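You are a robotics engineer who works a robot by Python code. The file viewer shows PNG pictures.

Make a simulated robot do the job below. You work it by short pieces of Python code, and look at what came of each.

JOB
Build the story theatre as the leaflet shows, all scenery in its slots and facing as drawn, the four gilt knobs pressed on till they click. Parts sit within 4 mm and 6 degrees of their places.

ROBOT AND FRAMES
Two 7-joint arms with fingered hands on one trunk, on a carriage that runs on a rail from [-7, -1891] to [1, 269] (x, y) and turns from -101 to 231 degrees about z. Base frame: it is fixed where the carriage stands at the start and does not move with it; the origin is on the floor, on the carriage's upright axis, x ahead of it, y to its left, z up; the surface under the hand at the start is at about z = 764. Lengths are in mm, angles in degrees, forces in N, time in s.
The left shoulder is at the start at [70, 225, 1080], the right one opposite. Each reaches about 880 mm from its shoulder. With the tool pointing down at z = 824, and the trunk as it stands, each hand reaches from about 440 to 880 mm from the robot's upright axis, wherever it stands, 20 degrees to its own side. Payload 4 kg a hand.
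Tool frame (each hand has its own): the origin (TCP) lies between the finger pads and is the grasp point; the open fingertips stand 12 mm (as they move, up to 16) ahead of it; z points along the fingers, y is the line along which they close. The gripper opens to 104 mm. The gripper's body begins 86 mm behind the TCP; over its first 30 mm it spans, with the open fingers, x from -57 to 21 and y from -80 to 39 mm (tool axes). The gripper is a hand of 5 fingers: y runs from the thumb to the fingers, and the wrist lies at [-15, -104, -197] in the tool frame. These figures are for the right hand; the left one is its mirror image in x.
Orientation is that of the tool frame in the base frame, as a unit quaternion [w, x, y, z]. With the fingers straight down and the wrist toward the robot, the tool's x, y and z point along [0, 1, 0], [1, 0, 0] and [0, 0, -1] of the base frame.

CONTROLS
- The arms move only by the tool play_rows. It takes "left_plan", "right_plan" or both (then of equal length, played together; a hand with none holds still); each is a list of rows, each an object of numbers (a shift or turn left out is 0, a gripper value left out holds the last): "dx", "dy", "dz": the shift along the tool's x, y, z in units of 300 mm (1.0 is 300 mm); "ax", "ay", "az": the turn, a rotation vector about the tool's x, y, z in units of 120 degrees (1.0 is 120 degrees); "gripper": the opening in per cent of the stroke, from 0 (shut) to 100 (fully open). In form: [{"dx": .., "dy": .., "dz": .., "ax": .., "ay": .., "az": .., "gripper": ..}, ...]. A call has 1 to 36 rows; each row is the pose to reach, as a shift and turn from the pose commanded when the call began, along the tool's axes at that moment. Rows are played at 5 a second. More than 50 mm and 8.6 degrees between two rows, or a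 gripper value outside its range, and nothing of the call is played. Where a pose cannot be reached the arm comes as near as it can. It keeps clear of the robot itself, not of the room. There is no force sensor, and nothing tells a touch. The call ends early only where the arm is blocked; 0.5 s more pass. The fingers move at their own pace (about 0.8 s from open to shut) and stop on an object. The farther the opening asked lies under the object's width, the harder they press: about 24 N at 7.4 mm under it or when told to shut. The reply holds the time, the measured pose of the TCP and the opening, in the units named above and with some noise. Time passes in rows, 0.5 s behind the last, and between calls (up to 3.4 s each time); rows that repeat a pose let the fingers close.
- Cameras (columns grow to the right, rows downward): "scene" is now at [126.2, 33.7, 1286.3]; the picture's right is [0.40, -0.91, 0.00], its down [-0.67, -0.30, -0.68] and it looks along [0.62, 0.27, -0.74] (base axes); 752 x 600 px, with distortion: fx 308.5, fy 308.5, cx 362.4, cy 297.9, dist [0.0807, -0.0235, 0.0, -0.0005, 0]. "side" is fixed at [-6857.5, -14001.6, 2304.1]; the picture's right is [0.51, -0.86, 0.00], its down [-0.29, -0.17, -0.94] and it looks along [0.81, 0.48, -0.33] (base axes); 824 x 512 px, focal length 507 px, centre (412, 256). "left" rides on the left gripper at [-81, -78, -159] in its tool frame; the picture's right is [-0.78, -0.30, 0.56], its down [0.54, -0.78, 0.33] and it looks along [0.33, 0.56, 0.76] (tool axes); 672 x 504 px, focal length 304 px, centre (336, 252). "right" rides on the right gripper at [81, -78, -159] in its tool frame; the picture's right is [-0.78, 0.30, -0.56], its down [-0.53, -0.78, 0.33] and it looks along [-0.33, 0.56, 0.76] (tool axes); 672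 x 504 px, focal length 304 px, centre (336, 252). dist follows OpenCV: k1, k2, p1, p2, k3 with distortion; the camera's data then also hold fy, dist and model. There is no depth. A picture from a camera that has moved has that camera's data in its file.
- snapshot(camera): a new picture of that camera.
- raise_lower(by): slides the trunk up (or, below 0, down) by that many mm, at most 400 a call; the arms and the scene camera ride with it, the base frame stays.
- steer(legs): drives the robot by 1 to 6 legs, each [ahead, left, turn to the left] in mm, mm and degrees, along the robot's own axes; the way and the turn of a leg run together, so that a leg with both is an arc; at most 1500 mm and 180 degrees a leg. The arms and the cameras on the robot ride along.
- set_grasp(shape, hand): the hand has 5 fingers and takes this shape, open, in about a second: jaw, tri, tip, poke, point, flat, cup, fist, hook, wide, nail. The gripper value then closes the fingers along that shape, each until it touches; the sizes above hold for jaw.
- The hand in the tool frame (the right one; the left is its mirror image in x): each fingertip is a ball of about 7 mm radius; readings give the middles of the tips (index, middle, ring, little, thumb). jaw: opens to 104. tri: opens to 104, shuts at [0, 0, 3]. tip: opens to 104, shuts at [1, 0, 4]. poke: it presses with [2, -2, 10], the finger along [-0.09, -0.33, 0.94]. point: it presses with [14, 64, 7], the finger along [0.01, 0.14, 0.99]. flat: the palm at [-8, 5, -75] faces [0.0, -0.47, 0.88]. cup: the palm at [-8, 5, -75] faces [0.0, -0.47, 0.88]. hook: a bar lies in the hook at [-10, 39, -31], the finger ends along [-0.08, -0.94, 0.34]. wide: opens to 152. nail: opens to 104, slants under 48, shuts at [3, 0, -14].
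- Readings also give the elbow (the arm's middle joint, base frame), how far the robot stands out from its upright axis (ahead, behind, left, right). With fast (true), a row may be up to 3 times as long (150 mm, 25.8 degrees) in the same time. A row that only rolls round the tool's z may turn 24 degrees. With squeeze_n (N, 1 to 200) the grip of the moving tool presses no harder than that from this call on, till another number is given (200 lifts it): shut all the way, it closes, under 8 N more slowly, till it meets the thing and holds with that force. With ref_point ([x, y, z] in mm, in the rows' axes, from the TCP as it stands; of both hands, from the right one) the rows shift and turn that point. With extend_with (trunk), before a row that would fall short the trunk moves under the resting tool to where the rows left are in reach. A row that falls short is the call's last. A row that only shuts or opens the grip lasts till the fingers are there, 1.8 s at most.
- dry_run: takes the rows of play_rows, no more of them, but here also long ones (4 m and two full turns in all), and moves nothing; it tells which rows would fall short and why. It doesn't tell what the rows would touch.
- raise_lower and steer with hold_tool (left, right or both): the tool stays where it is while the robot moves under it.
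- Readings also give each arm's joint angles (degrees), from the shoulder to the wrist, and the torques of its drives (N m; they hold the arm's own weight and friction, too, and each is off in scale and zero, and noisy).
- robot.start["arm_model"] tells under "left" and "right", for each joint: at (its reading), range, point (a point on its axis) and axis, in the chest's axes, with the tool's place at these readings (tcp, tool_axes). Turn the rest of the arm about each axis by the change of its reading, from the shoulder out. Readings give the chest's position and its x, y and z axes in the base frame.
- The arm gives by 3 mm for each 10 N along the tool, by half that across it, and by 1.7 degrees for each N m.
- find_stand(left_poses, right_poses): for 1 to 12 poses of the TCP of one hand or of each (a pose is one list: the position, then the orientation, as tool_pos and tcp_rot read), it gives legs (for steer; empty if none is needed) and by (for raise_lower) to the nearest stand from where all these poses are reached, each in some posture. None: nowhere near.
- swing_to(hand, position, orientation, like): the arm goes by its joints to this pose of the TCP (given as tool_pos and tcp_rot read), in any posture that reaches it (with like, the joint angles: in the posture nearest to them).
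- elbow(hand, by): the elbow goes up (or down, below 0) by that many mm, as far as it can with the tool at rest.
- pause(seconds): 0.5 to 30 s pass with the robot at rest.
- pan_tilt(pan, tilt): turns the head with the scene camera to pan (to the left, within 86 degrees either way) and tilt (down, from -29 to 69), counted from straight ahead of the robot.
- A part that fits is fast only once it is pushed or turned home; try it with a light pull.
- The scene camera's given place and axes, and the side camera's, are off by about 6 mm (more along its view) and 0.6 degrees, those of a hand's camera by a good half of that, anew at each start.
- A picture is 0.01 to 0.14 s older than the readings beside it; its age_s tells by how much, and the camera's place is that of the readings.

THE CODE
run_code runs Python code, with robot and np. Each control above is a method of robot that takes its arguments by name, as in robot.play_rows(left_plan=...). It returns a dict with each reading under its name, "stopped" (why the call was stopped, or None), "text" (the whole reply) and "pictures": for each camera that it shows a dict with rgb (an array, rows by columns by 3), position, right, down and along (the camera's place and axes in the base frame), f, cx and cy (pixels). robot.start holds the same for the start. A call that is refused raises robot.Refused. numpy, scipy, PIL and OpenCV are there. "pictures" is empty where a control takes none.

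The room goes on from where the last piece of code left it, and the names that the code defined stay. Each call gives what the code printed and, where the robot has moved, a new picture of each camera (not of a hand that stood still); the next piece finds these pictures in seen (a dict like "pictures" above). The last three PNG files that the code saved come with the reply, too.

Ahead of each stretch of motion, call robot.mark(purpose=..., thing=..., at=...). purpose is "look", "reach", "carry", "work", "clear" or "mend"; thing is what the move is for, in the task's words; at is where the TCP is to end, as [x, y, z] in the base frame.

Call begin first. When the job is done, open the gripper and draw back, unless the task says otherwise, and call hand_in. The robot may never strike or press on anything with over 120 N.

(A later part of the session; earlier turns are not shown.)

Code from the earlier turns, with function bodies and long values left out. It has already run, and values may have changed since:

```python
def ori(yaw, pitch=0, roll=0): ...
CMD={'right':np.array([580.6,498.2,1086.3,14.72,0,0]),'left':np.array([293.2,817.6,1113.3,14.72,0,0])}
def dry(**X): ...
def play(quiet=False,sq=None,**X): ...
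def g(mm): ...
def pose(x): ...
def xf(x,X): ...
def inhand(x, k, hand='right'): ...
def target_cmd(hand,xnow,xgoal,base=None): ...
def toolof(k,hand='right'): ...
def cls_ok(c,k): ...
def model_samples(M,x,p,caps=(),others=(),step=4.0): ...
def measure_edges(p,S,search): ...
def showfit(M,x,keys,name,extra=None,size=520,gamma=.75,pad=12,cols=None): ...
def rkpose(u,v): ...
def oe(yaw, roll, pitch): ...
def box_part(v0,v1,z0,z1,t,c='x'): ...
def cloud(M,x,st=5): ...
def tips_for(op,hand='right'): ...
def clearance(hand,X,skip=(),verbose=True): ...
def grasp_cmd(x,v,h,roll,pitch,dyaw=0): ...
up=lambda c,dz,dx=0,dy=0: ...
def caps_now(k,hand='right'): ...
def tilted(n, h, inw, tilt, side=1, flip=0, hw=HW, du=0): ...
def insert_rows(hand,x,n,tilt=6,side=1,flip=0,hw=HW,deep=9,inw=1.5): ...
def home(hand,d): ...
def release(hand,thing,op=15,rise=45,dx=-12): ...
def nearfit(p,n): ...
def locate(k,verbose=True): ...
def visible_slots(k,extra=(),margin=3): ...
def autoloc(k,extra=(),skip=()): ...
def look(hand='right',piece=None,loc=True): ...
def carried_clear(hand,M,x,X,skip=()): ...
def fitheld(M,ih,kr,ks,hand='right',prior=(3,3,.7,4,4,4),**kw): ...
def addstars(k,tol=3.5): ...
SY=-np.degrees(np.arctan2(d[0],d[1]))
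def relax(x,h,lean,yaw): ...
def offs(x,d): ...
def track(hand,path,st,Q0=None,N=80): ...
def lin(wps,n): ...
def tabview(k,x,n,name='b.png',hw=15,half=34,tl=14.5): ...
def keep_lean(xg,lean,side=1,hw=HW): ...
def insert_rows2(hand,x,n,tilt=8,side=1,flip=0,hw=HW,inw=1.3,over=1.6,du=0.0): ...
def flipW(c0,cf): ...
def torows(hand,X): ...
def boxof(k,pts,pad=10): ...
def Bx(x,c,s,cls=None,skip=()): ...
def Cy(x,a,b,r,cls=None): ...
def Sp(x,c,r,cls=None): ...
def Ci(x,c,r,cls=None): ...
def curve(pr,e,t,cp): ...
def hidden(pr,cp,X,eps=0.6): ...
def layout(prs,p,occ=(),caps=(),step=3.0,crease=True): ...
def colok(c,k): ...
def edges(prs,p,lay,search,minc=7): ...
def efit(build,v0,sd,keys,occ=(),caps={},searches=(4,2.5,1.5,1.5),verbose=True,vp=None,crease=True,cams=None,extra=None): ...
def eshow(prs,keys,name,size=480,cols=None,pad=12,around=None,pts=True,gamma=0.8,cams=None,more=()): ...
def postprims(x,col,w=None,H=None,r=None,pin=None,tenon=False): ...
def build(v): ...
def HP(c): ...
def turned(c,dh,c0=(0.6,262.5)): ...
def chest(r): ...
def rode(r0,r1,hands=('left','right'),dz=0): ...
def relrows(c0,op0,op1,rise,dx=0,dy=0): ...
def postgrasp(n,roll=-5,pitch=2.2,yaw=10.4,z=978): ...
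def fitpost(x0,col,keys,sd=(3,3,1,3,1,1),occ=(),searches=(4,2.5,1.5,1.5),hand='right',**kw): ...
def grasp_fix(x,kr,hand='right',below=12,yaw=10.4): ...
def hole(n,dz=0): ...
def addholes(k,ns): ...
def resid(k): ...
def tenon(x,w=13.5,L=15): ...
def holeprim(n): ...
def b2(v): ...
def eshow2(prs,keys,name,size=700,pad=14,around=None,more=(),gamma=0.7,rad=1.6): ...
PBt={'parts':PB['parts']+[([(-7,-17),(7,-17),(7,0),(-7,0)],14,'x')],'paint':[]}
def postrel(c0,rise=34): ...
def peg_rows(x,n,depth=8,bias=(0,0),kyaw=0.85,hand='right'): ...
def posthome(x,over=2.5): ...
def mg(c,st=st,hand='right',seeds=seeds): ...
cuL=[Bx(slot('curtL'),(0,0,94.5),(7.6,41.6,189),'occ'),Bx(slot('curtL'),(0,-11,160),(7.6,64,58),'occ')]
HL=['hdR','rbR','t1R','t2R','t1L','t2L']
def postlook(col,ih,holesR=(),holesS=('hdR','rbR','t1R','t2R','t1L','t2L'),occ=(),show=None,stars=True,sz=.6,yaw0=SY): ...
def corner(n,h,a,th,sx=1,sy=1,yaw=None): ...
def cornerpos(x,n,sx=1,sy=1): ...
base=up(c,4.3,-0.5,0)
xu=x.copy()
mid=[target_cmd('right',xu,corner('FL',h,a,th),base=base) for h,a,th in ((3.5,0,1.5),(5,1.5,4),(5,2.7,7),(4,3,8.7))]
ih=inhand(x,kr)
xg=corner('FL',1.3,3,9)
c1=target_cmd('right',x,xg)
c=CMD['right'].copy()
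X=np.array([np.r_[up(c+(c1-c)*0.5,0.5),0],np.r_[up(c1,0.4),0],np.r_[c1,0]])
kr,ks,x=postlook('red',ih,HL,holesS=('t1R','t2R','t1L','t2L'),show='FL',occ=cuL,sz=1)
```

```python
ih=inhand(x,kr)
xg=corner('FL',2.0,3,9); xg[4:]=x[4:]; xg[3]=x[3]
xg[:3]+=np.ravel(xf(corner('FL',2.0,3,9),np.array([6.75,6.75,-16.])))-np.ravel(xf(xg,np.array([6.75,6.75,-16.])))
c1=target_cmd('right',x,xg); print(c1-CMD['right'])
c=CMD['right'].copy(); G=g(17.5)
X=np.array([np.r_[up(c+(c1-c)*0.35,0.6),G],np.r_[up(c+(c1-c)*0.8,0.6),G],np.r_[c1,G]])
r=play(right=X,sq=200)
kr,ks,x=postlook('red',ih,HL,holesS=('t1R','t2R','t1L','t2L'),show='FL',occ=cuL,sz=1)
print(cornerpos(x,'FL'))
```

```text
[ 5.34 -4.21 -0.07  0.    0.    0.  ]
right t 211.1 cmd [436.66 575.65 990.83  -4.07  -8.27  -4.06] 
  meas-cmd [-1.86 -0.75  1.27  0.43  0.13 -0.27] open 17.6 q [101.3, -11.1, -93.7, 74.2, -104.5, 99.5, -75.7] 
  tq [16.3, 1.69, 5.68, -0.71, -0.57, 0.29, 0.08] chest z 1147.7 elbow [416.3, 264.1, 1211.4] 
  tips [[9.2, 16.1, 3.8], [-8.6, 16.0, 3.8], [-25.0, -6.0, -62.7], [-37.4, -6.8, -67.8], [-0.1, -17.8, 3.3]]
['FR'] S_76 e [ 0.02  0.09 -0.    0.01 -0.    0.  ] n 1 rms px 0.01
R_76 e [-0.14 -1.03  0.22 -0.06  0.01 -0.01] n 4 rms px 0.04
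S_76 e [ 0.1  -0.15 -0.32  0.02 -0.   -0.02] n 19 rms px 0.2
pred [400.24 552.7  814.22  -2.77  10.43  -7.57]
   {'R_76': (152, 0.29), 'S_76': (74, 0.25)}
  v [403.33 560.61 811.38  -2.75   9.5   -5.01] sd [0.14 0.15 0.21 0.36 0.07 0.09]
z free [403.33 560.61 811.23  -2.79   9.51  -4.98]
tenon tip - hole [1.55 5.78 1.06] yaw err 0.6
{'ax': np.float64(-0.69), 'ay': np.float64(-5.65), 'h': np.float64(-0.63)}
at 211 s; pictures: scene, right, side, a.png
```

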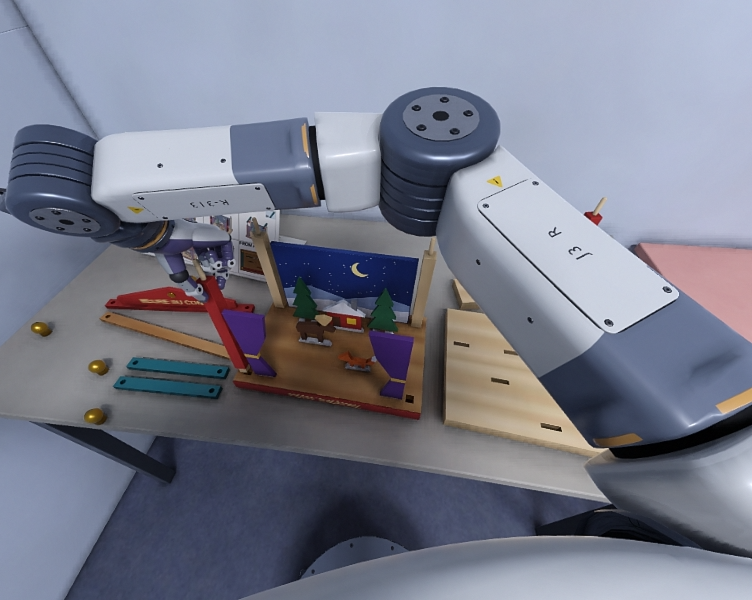

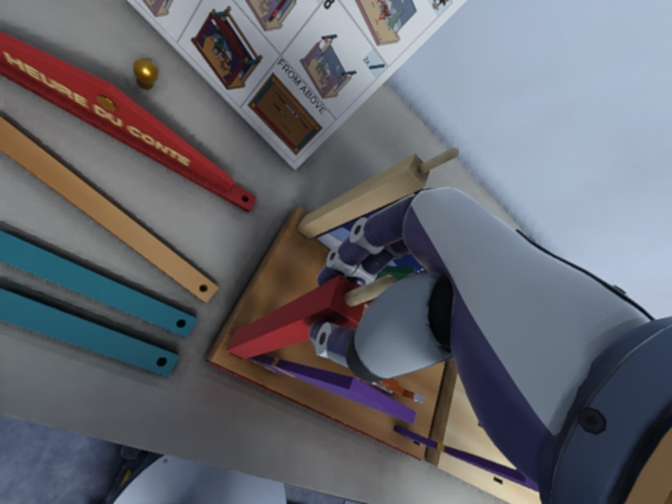

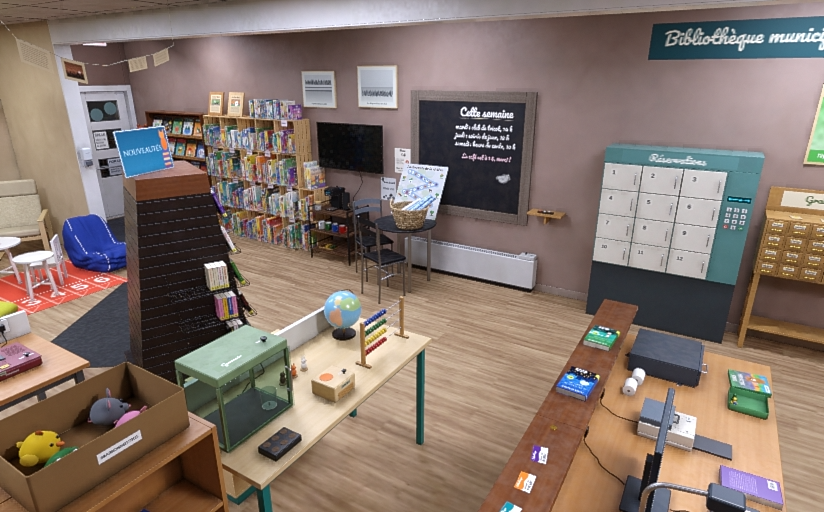

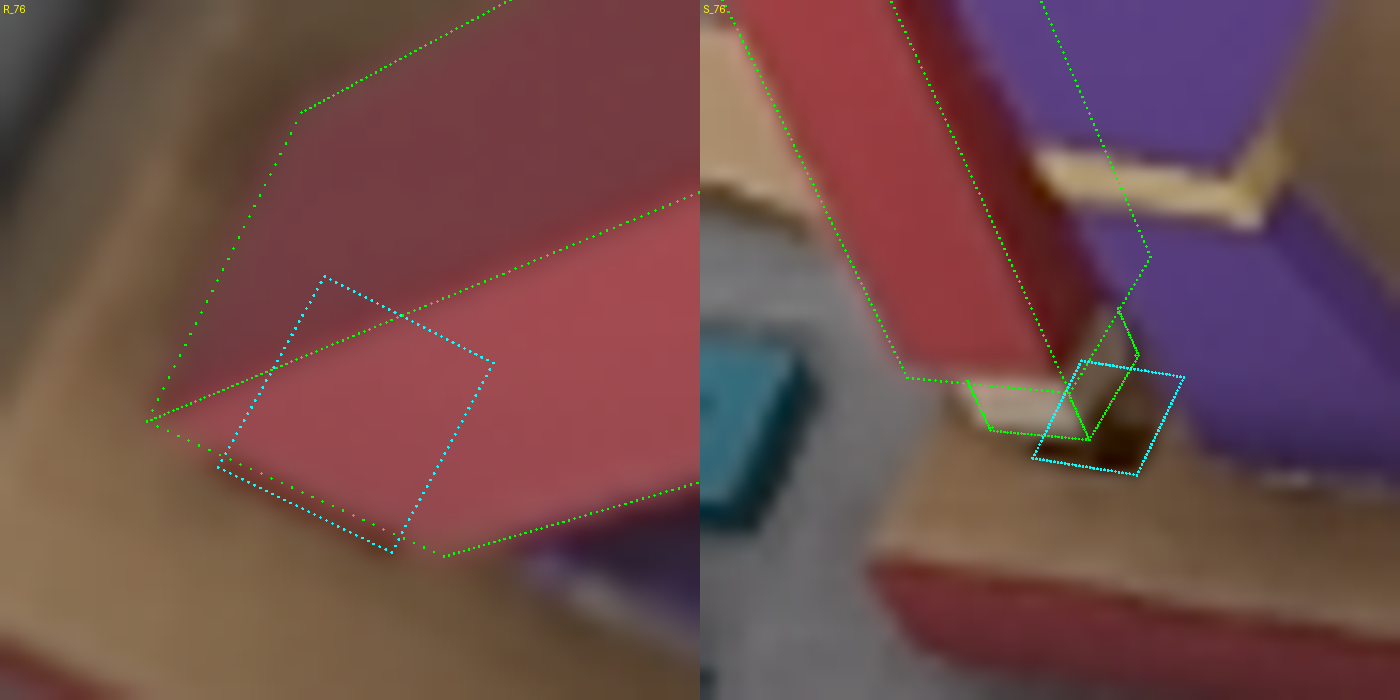

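```python
ih=inhand(x,kr)
def cornerpose(x,n,h,ax,ay,lean=None,yaw=None,sx=1,sy=1):
    f=1 if abs(x[3]-SY)<90 else -1
    xg=x.copy()
    if lean is not None: xg[4:]=[lean[0]*sx*f,-lean[1]*sy*f]
    if yaw is not None: xg[3]=yaw
    Wp=np.ravel(xf(hole(n),np.array([(7-ax)*sx,(7-ay)*sy,h])))
    xg[:3]+=Wp-np.ravel(xf(xg,np.array([6.75*sx*f,6.75*sy*f,-16.]))); return xg
xg=cornerpose(x,'FL',2.0,3,3,lean=(8.5,7.5),yaw=SY)
c1=target_cmd('right',x,xg); print(c1-CMD['right'])
c=CMD['right'].copy(); G=g(14.3)
X=np.array([np.r_[c,G],np.r_[up(c,3.5),G],np.r_[up(c+(c1-c)*0.5,3.5),G],np.r_[up(c1,1.6),G],np.r_[c1,G]])
r=play(right=X)
kr,ks,x=postlook('red',ih,HL,holesS=('t1R','t2R','t1L','t2L'),show='FL',occ=cuL,sz=1)
print(cornerpos(x,'FL'))
```

```text
[-7.12  0.1   2.43 -0.55  1.06 -2.46]
right t 212.8 cmd [429.54 575.75 993.26  -4.62  -7.21  -6.52] 
  meas-cmd [-3.34  0.85 -0.26  0.14  0.16 -0.26] open 14.0 q [102.0, -13.6, -94.1, 72.2, -103.6, 101.7, -75.9] 
  tq [15.87, 1.75, 6.12, -0.99, -0.75, 0.27, 0.1] chest z 1147.7 elbow [409.8, 275.7, 1215.2] 
  tips [[8.2, 15.0, 4.0], [-8.7, 13.9, 4.2], [-25.0, -6.0, -62.7], [-35.3, -7.3, -69.2], [-0.4, -15.9, 2.9]]
['FR'] S_77 e [ 0.03  0.05  0.01  0.01 -0.    0.  ] n 1 rms px 0.0
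R_77 e [ 1.34 -0.13 -0.82 -0.   -0.03 -0.01] n 4 rms px 0.09
S_77 e [ 0.11 -0.12 -0.33  0.01 -0.01 -0.02] n 19 rms px 0.19
pred [397.44 555.09 814.51  -3.62   8.57  -7.33]
   {'R_77': (149, 0.26), 'S_77': (76, 0.26)}
  v [399.22 556.29 814.07  -5.45   7.79  -7.12] sd [0.13 0.14 0.22 0.36 0.07 0.07]
z free [399.19 556.29 813.9   -5.5    7.81  -7.09]
tenon tip - hole [-2.21  0.96  3.74] yaw err -2.1
{'ax': np.float64(2.44), 'ay': np.float64(-0.28), 'h': np.float64(1.99)}
at 213 s; pictures: scene, right, side, a.png
```

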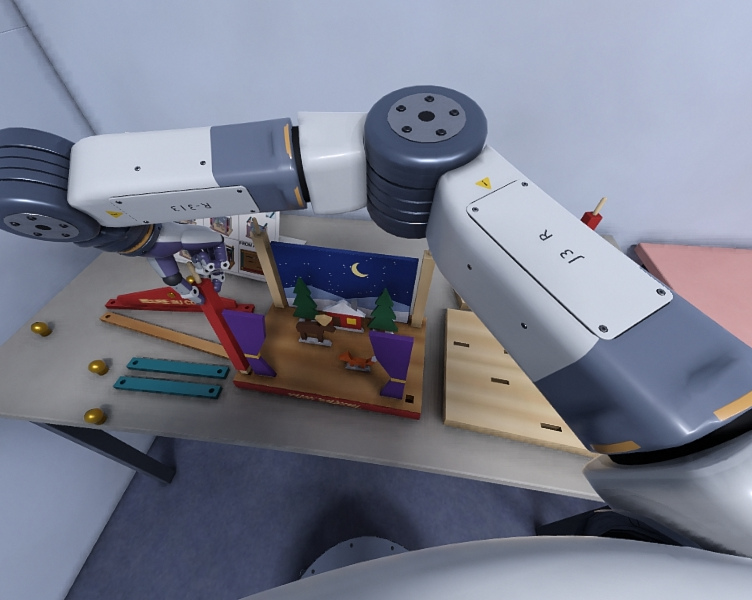

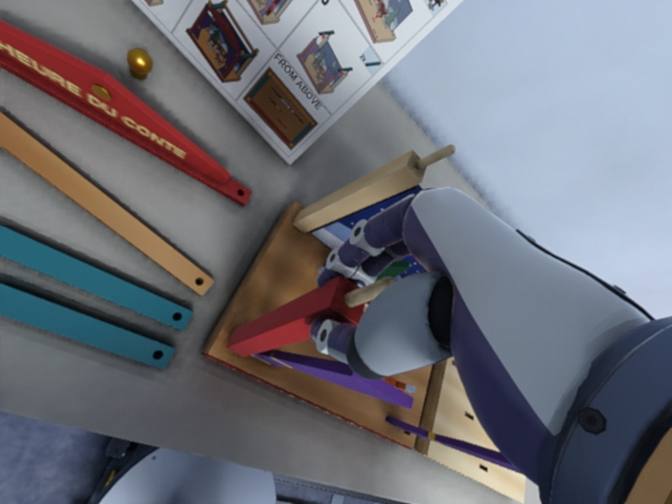

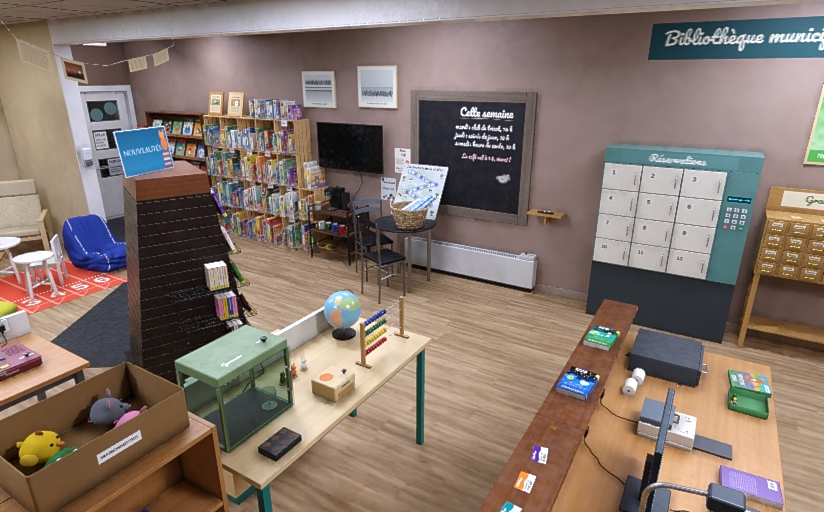

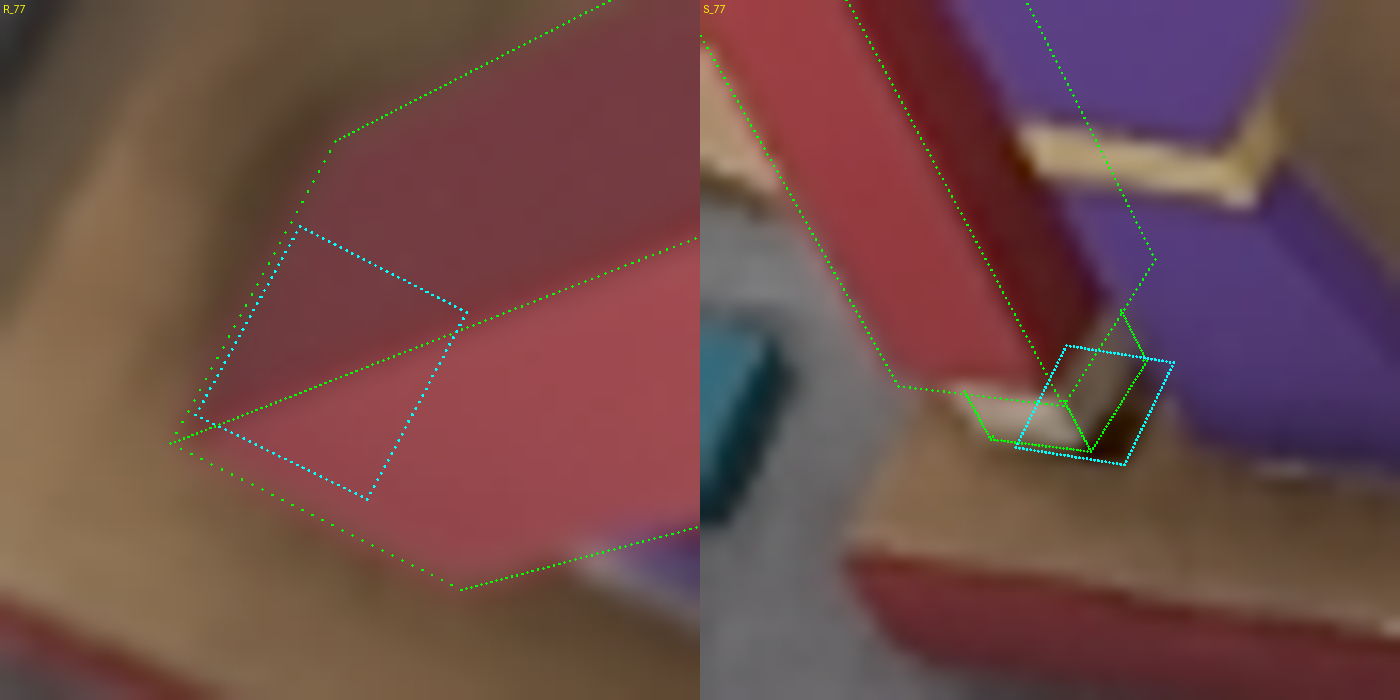

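```python
ih=inhand(x,kr)
cs=[target_cmd('right',x,cornerpose(x,'FL',h,ax,ay,yaw=yw)) for h,ax,ay,yw in ((1.8,2.7,2,SY-1.0),(1.2,3,3.5,SY-0.2),(0,3,3.5,SY-0.2),(-1.1,3,3.5,SY-0.2))]
X=np.array([np.r_[c_,G] for c_ in cs]); print(np.round(X,2))
r=play(right=X)
kr,ks,x=postlook('red',ih,HL,holesS=('t1R','t2R','t1L','t2L'),show='FL',occ=cuL,sz=1)
print(cornerpos(x,'FL'))
```

```text
[[428.86 573.96 993.07  -3.53  -7.21  -6.52  13.75]
 [428.25 572.83 992.47  -2.73  -7.21  -6.52  13.75]
 [428.25 572.83 991.27  -2.73  -7.21  -6.52  13.75]
 [428.25 572.83 990.17  -2.73  -7.21  -6.52  13.75]]
right t 214.1 cmd [428.25 572.83 990.17  -2.73  -7.21  -6.52] 
  meas-cmd [-1.85 -1.13  0.23  0.29  0.21 -0.13] open 14.4 q [101.9, -12.5, -94.3, 74.2, -104.1, 100.9, -76.6] 
  tq [15.1, 1.51, 6.19, -0.54, -0.27, 0.28, 0.05] chest z 1147.8 elbow [412.9, 270.9, 1213.8] 
  tips [[8.5, 14.4, 4.1], [-7.7, 14.1, 3.2], [-25.0, -6.4, -60.6], [-35.8, -6.9, -66.9], [-1.2, -14.7, 3.4]]
['FR'] S_78 e [-0.01  0.02 -0.    0.    0.    0.  ] n 1 rms px 0.0
R_78 e [ 0.18 -0.93 -0.   -0.05 -0.01 -0.03] n 4 rms px 0.05
S_78 e [ 0.02 -0.18 -0.24  0.01 -0.   -0.02] n 19 rms px 0.19
pred [399.88 551.88 811.43  -3.64   7.79  -7.19]
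   {'R_78': (148, 0.19), 'S_78': (72, 0.17)}
  v [400.48 559.86 811.25  -2.38   7.83  -4.41] sd [0.13 0.15 0.23 0.35 0.06 0.07]
z free [400.48 559.87 811.22  -2.37   7.83  -4.4 ]
tenon tip - hole [-0.83  5.16  0.84] yaw err 1.0
{'ax': np.float64(1.64), 'ay': np.float64(-4.94), 'h': np.float64(-0.59)}
at 214 s; pictures: scene, right, side, a.png
```

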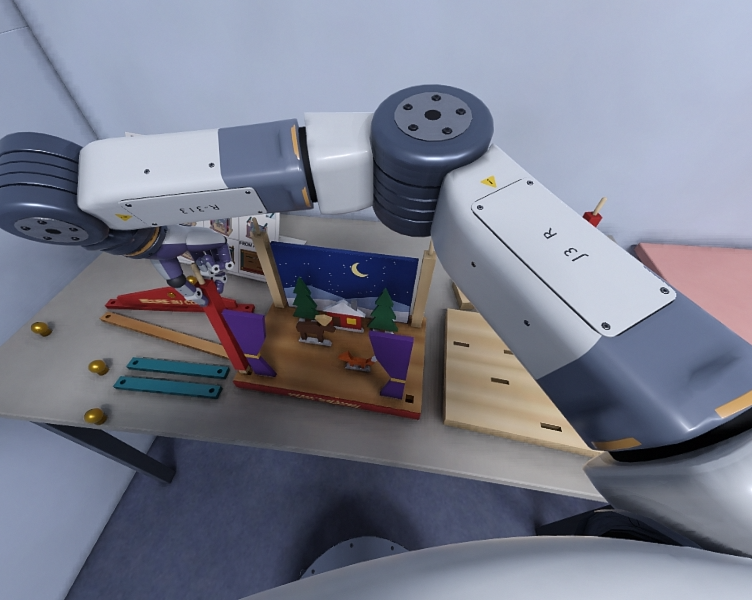

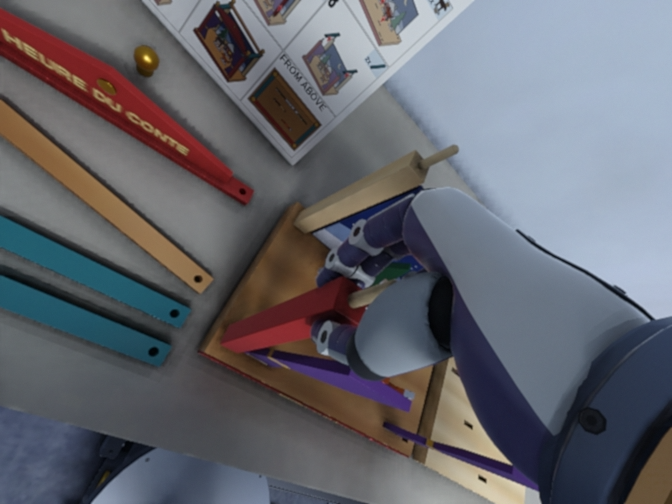

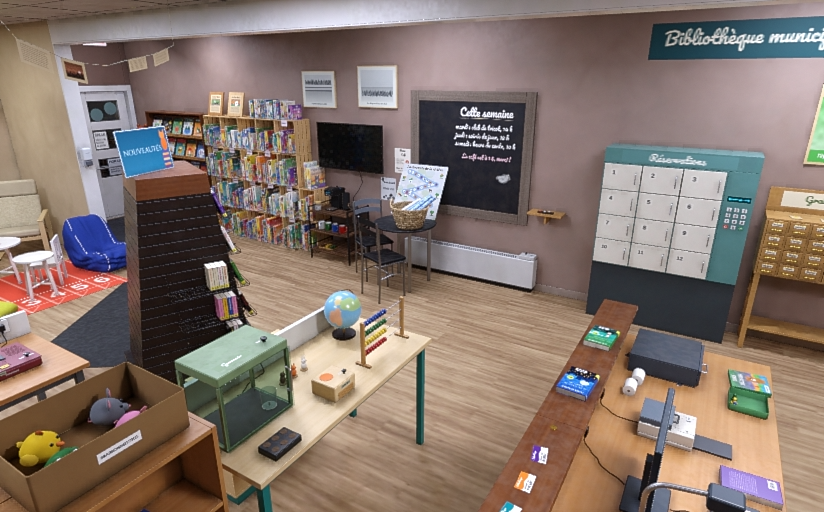

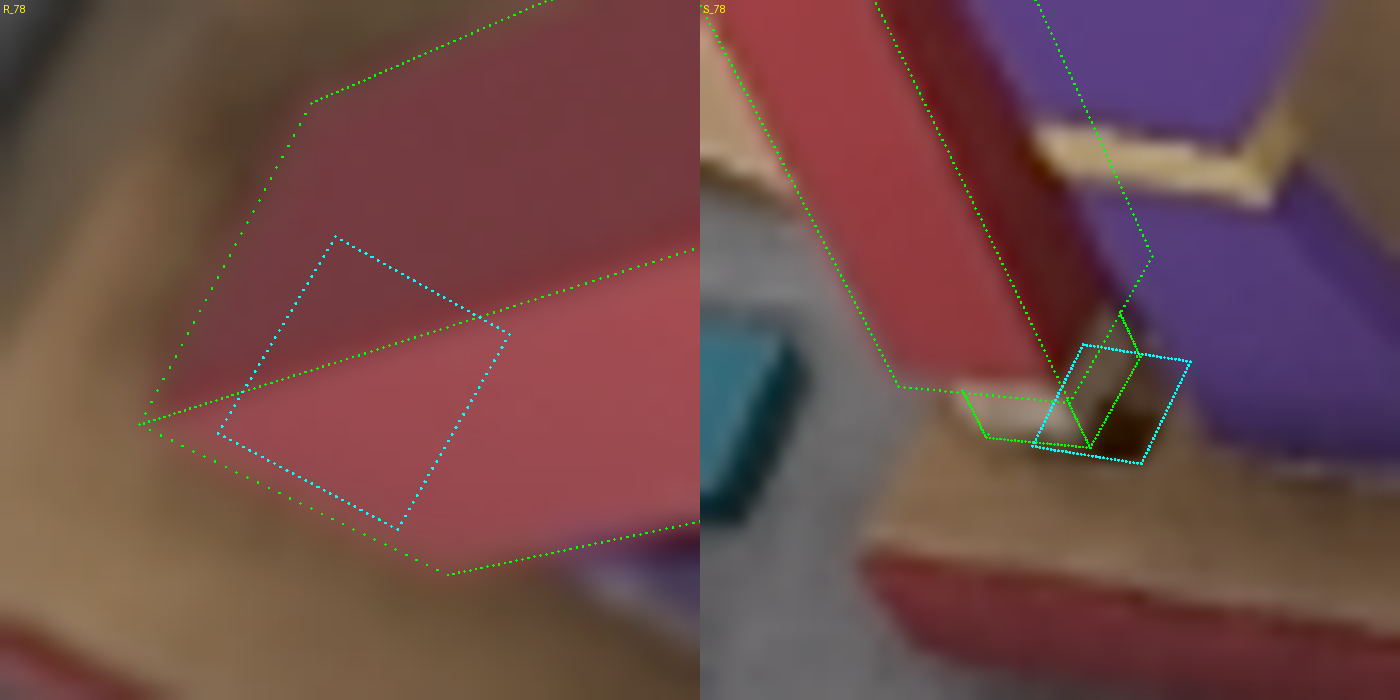

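```python
ih=inhand(x,kr)
def edgepose(x,n,h,ax,dy=0,lean=(6,0.7),yaw=SY,sx=1):
    f=1 if abs(x[3]-SY)<90 else -1
    xg=x.copy(); xg[3]=yaw
    if lean is not None: xg[4:]=[lean[0]*sx*f,-lean[1]*f]
    Wp=np.ravel(xf(hole(n),np.array([(7-ax)*sx,dy,h])))
    xg[:3]+=Wp-np.ravel(xf(xg,np.array([6.75*sx*f,0,-16.]))); return xg
def edgepos(x,n,sx=1):
    f=1 if abs(x[3]-SY)<90 else -1
    P,R=pose(hole(n)); q=R.T@(np.ravel(xf(x,np.array([6.75*sx*f,0,-16.])))-P)
    return dict(ax=round(float(7-q[0]*sx),2),dy=round(float(q[1]),2),h=round(float(q[2]),2),yaw=round(float((x[3]-SY+90)%180-90),1))
c=CMD['right'].copy(); base=up(c,0.4)
cs=[target_cmd('right',x,edgepose(x,'FL',h,ax,dy,lean=ln),base=base) for h,ax,dy,ln in ((2.8,1.7,4.5,(7.5,3.6)),(4,1.8,2,(6.8,2)),(3.2,1.8,0.3,(6.1,0.9)),(1.3,1.8,0,(6,0.7)))]
X=np.array([np.r_[c_,G] for c_ in cs]); print(np.round(X,2)); print(clearance('right',X))
r=play(right=X)
kr,ks,x=postlook('red',ih,HL,holesS=('t1R','t2R','t1L','t2L'),show='FL',occ=cuL,sz=1)
print(edgepos(x,'FL'))
```

```text
[[426.93 569.02 993.77  -3.72  -6.89  -5.71  13.75]
 [423.99 561.16 995.49  -3.74  -6.2   -4.11  13.75]
 [421.28 555.81 995.01  -3.75  -5.51  -3.    13.75]
 [420.88 554.84 993.14  -3.75  -5.41  -2.8   13.75]]
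clearance (mm,row,part): {'curtL': (9.4, 3, 4)}
{'back': (114.4, 0, 3), 'house': (191.9, 3, 2), 'treeR': (237.7, 3, 10), 'treeL': (122.1, 3, 2), 'fox': (222.1, 3, 2), 'moose': (148.5, 3, 2), 'curtR': (201.4, 3, 10), 'curtL': (9.4, 3, 4), 'pBL': (99.7, 0, 3), 'pBR': (287.0, 3, 8)}
right t 215.4 cmd [420.88 554.84 993.14  -3.75  -5.41  -2.8 ] 
  meas-cmd [-2.18  0.06 -0.74  0.55  0.21  0.14] open 14.6 q [102.4, -8.0, -94.0, 84.2, -105.6, 100.6, -68.7] 
  tq [15.69, 1.88, 6.61, -1.29, -0.55, 0.47, 0.03] chest z 1147.7 elbow [428.6, 246.1, 1217.5] 
  tips [[8.5, 14.4, 4.1], [-9.2, 13.8, 3.9], [-25.3, -6.9, -59.8], [-36.2, -7.3, -66.5], [0.1, -14.9, 3.4]]
['FR'] S_79 e [ 0.01  0.12 -0.01  0.01 -0.    0.01] n 1 rms px 0.01
R_79 e [ 0.56 -0.87  0.09 -0.05 -0.03 -0.06] n 4 rms px 0.07
S_79 e [ 0.15 -0.12 -0.34  0.02  0.   -0.01] n 19 rms px 0.18
pred [399.62 553.86 811.38  -3.04   5.86  -0.49]
   {'R_79': (146, 0.31), 'S_79': (54, 0.37)}
  v [401.5  552.77 811.28  -5.57   5.14  -1.1 ] sd [0.13 0.16 0.25 0.38 0.06 0.07]
z free [401.51 552.77 811.35  -5.57   5.13  -1.11]
tenon tip - hole [ 0.96 -0.97  0.75] yaw err -2.2
{'ax': -0.73, 'dy': -1.17, 'h': 0.14, 'yaw': -2.2}
at 215 s; pictures: scene, right, side, a.png
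```

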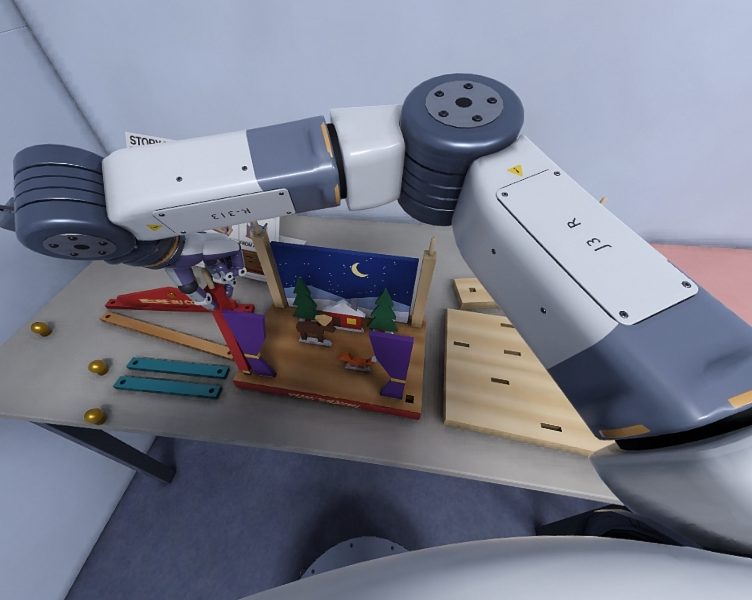

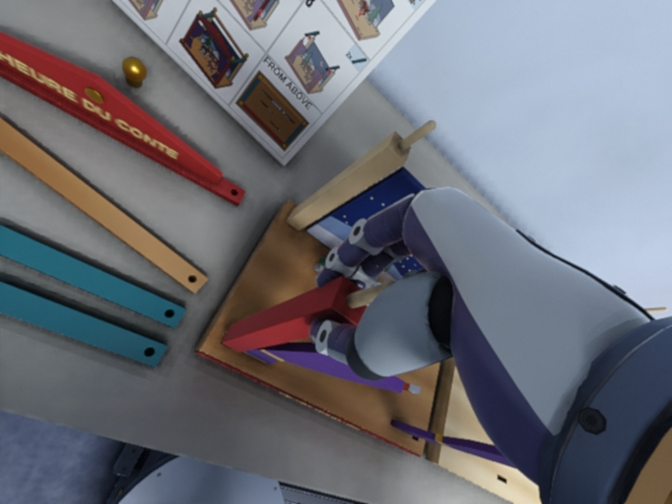

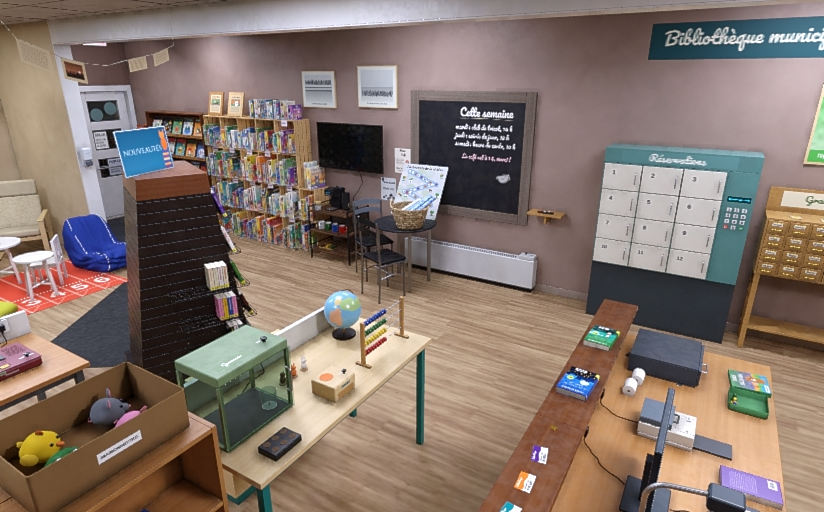

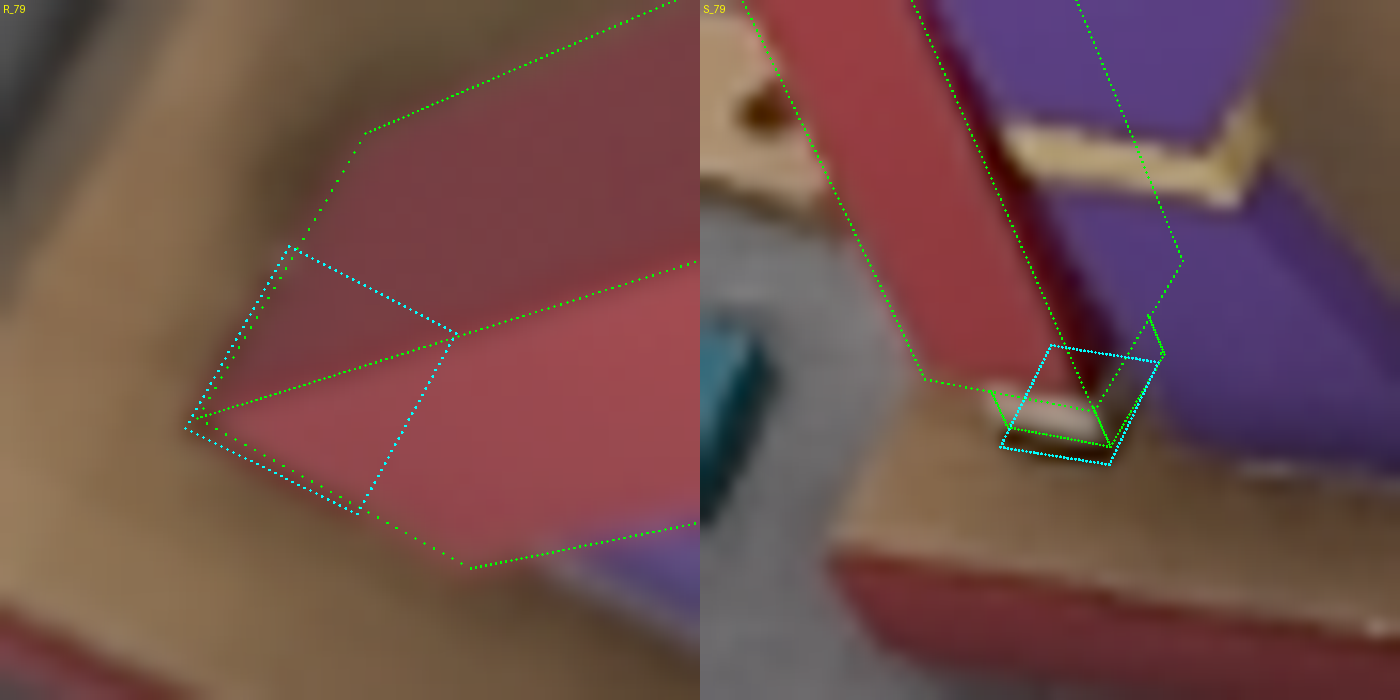

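```python
ih=inhand(x,kr)
cs=[target_cmd('right',x,edgepose(x,'FL',h,ax,dy,lean=None,yaw=SY-1.0)) for h,ax,dy in ((0.1,0.6,-0.2),(-0.9,0.7,-0.2),(-2.2,0.5,-0.2))]
X=np.array([np.r_[c_,G] for c_ in cs]); print(np.round(X,2))
r=play(right=X)
kr,ks,x=postlook('red',ih,HL,holesS=('t1R','t2R','t1L','t2L'),show='FL',occ=cuL,sz=1)
print(edgepos(x,'FL'))
```

```text
[[419.54 556.18 993.1   -2.54  -5.41  -2.8   13.75]
 [419.44 556.19 992.1   -2.54  -5.41  -2.8   13.75]
 [419.64 556.18 990.8   -2.54  -5.41  -2.8   13.75]]
right t 216.5 cmd [419.64 556.18 990.8   -2.54  -5.41  -2.8 ] 
  meas-cmd [-1.54 -0.08 -0.    0.31  0.19  0.02] open 16.0 q [102.3, -8.1, -94.1, 84.3, -105.8, 100.2, -69.3] 
  tq [15.05, 1.42, 5.75, -1.18, -0.53, 0.3, 0.05] chest z 1147.7 elbow [427.4, 247.0, 1220.5] 
  tips [[8.0, 15.1, 4.1], [-9.2, 13.8, 3.9], [-25.1, -6.2, -60.4], [-37.3, -7.7, -65.6], [0.1, -14.9, 3.4]]
['FR'] S_80 e [ 0.01  0.1  -0.    0.01 -0.    0.  ] n 1 rms px 0.01
R_80 e [ 0.96 -0.63 -0.88  0.04 -0.06 -0.08] n 6 rms px 0.14
S_80 e [ 0.16 -0.15 -0.34  0.02  0.   -0.02] n 18 rms px 0.19
pred [399.93 553.82 809.83  -4.59   5.07  -1.01]
   {'R_80': (151, 0.25), 'S_80': (61, 0.22)}
  v [397.13 556.16 810.38  -4.28   6.08  -0.2 ] sd [0.13 0.14 0.24 0.36 0.06 0.07]
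z free [397.15 556.17 810.48  -4.28   6.06  -0.21]
tenon tip - hole [-3.66  2.66 -0.13] yaw err -0.9
{'ax': 4.1, 'dy': 2.34, 'h': -0.84, 'yaw': -0.9}
at 216 s; pictures: scene, side, a.png
```

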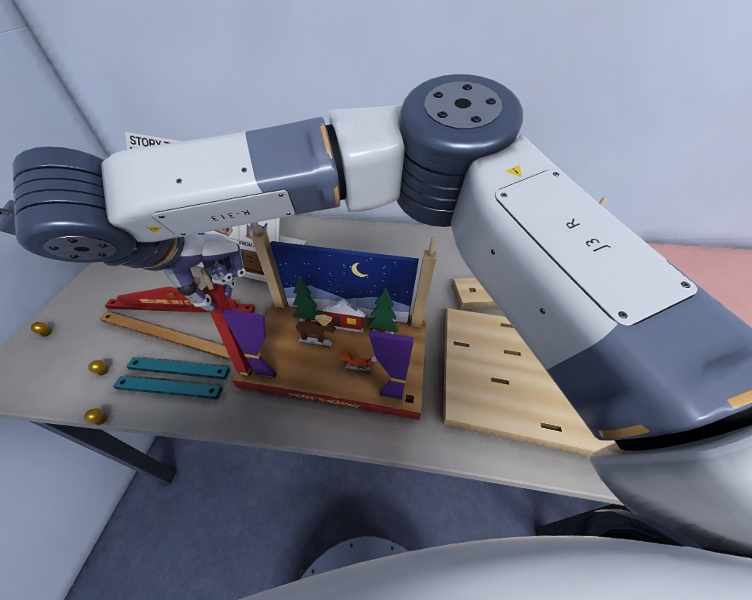

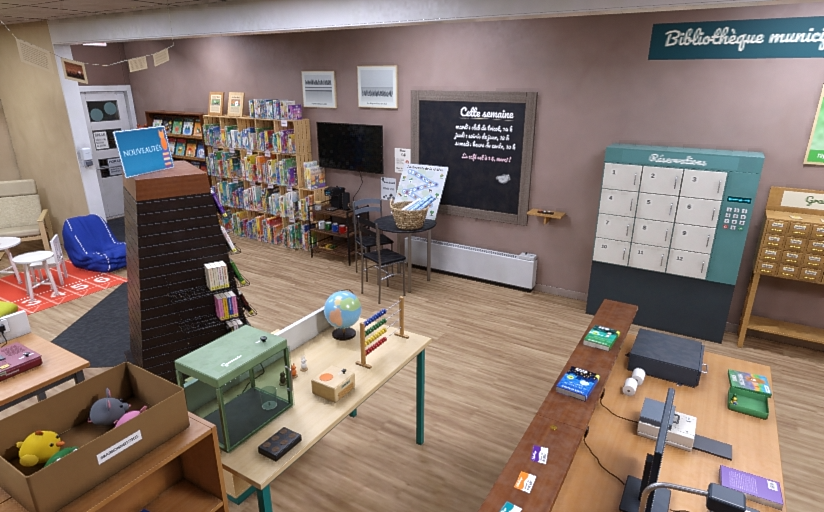

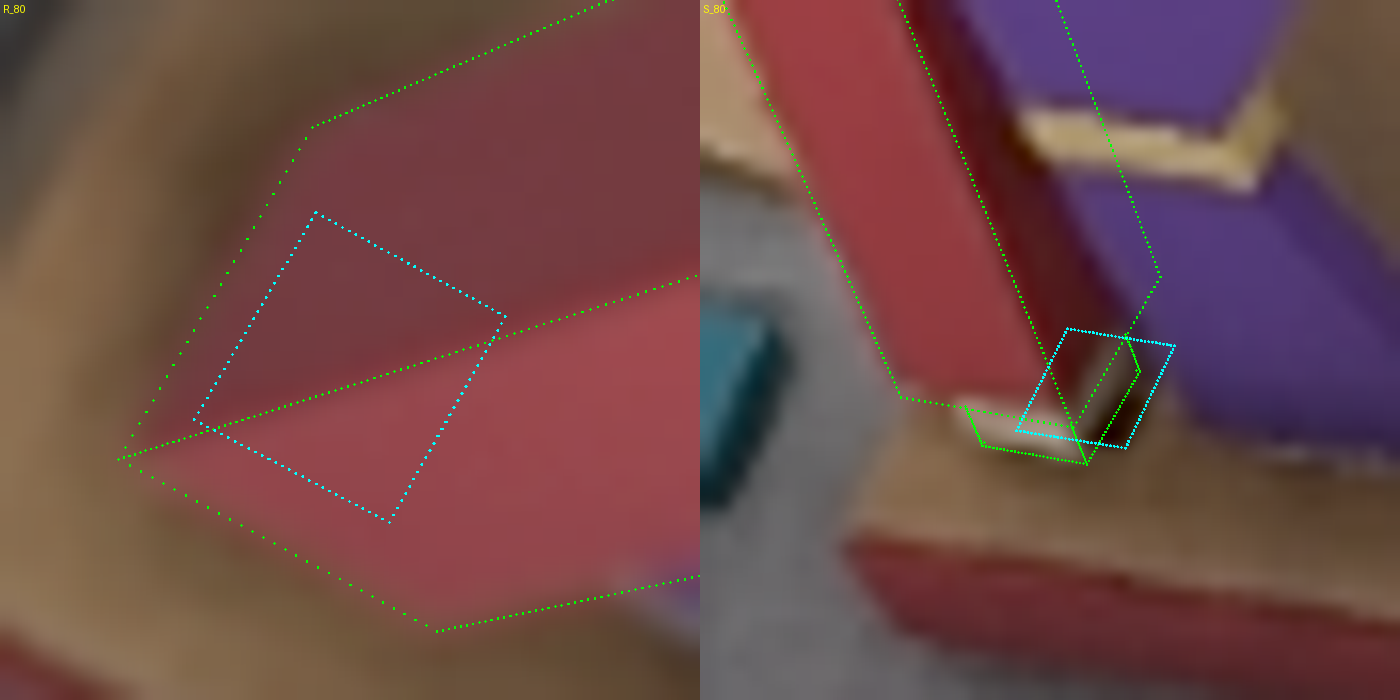

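```python
ih=inhand(x,kr)
c=CMD['right'].copy()
X=np.array([np.r_[c,g(18.2)],np.r_[c,0]])
r=play(right=X,sq=8)
kr,ks,x=postlook('red',ih,HL,holesS=('t1R','t2R','t1L','t2L'),show='FL',occ=cuL,sz=1)
print(edgepos(x,'FL'))
t=toolof(kr); T=ori(*t[3:]); print(np.round(T.T@(np.ravel(xf(x,np.array([0,0,180.])))-t[:3]),1))
```

```text
right t 217.6 cmd [419.64 556.18 990.8   -2.54  -5.41  -2.8 ] 
  meas-cmd [-1.64 -0.18 -0.5   0.31  0.19  0.02] open 14.0 q [102.2, -8.1, -94.1, 84.3, -105.8, 100.1, -69.3] 
  tq [15.45, 1.54, 5.7, -0.49, -0.39, 0.24, 0.03] chest z 1147.7 elbow [427.4, 247.0, 1220.5] 
  tips [[8.0, 15.1, 4.1], [-9.2, 13.8, 3.9], [-25.4, -6.7, -61.2], [-35.8, -7.0, -66.4], [0.5, -14.4, 2.7]]
['FR'] S_81 e [-0.01  0.07 -0.01  0.01  0.    0.  ] n 1 rms px 0.01
R_81 e [-0.14 -1.35 -0.15 -0.   -0.    0.01] n 8 rms px 0.26
S_81 e [ 0.11 -0.16 -0.3   0.01  0.01 -0.02] n 18 rms px 0.18
pred [397.07 556.14 810.17  -4.27   6.21  -0.18]
   {'R_81': (148, 0.22), 'S_81': (59, 0.24)}
  v [397.13 556.28 811.15  -4.87   6.3   -0.27] sd [0.13 0.14 0.25 0.36 0.06 0.07]
z free [397.13 556.29 811.24  -4.85   6.29  -0.28]
tenon tip - hole [-3.72  2.79  0.64] yaw err -1.5
{'ax': 4.17, 'dy': 2.39, 'h': -0.1, 'yaw': -1.5}
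[ 0.4 -0.3  1.2]
at 218 s; pictures: scene, side, a.png
```

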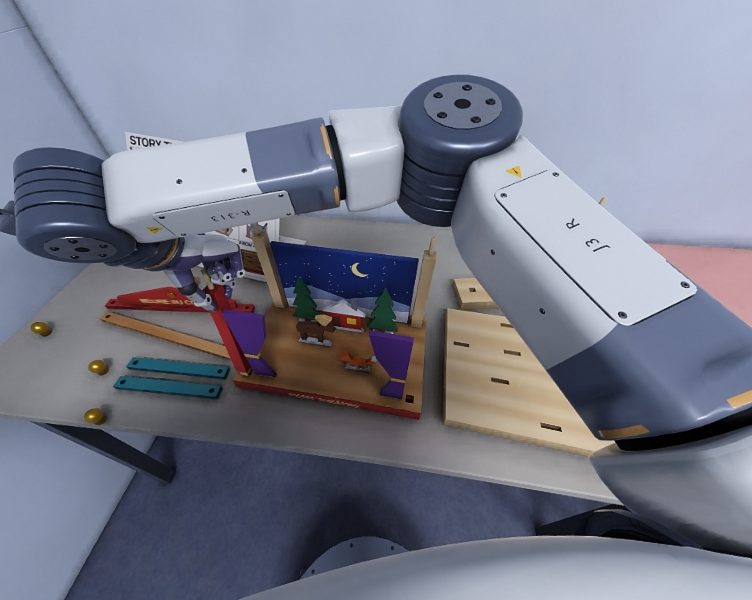

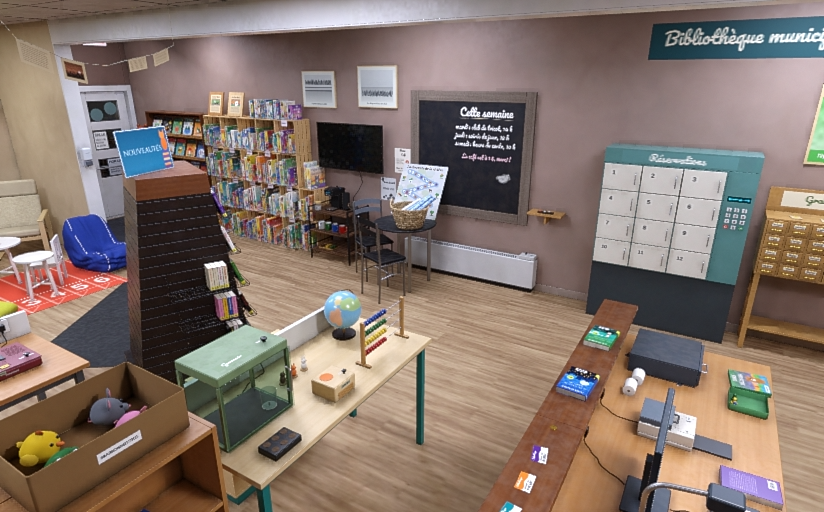

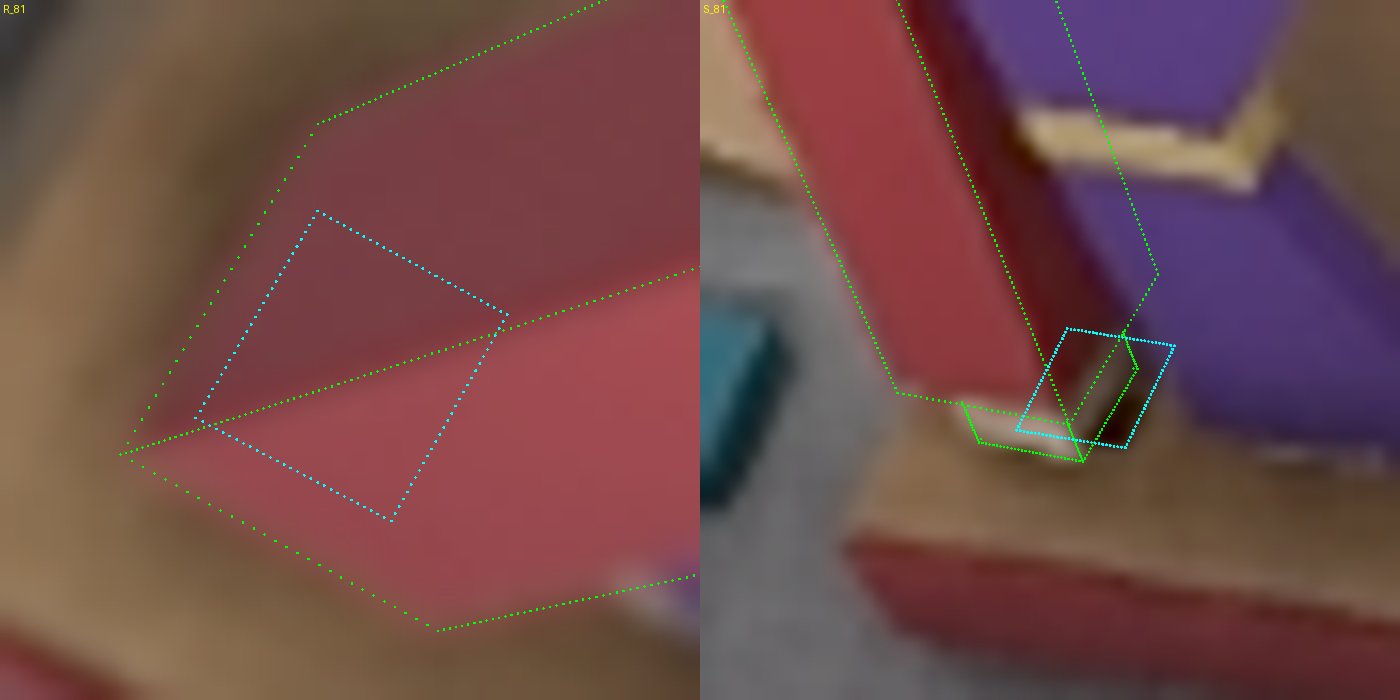

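```python
ih=inhand(x,kr)
cs=[target_cmd('right',x,edgepose(x,'FL',h,ax,dy,lean=None,yaw=SY-0.5)) for h,ax,dy in ((2.0,3.8,1.9),(2.0,2.2,0.3),(0.6,1.8,0))]
X=np.array([np.r_[c_,0] for c_ in cs]); print(np.round(X,2))
r=play(right=X)
kr,ks,x=postlook('red',ih,HL,holesS=('t1R','t2R','t1L','t2L'),show='FL',occ=cuL,sz=1)
print(edgepos(x,'FL'))
```

```text
[[419.97 555.98 992.9   -1.54  -5.41  -2.8    0.  ]
 [421.48 554.28 992.9   -1.54  -5.41  -2.8    0.  ]
 [421.86 553.96 991.5   -1.54  -5.41  -2.8    0.  ]]
right t 218.5 cmd [421.86 553.96 991.5   -1.54  -5.41  -2.8 ] 
  meas-cmd [-1.06 -0.66 -0.8   0.27  0.25 -0.01] open 13.9 q [102.3, -7.3, -94.2, 85.1, -106.0, 99.6, -70.2] 
  tq [15.79, 2.24, 6.38, -0.8, -0.71, 0.26, 0.05] chest z 1147.7 elbow [430.7, 241.7, 1220.0] 
  tips [[8.0, 15.1, 4.1], [-9.2, 13.8, 3.9], [-24.7, -5.2, -65.9], [-37.5, -5.0, -70.9], [0.5, -14.4, 2.7]]
['FR'] S_82 e [-0.    0.05 -0.01  0.    0.    0.  ] n 1 rms px 0.0
R_82 e [ 0.92 -0.73 -0.08  0.02 -0.07 -0.03] n 6 rms px 0.14
S_82 e [ 0.12 -0.24 -0.26  0.02  0.   -0.02] n 18 rms px 0.18
pred [399.76 553.27 810.99  -3.85   6.18  -0.32]
   {'R_82': (146, 0.26), 'S_82': (56, 0.37)}
  v [400.38 553.18 810.72  -3.39   5.96  -0.27] sd [0.13 0.15 0.26 0.37 0.06 0.07]
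z free [400.38 553.15 810.66  -3.38   5.97  -0.27]
tenon tip - hole [-0.38 -0.36  0.2 ] yaw err -0.0
{'ax': 0.64, 'dy': -0.39, 'h': -0.5, 'yaw': -0.0}
at 219 s; pictures: scene, side, a.png
```

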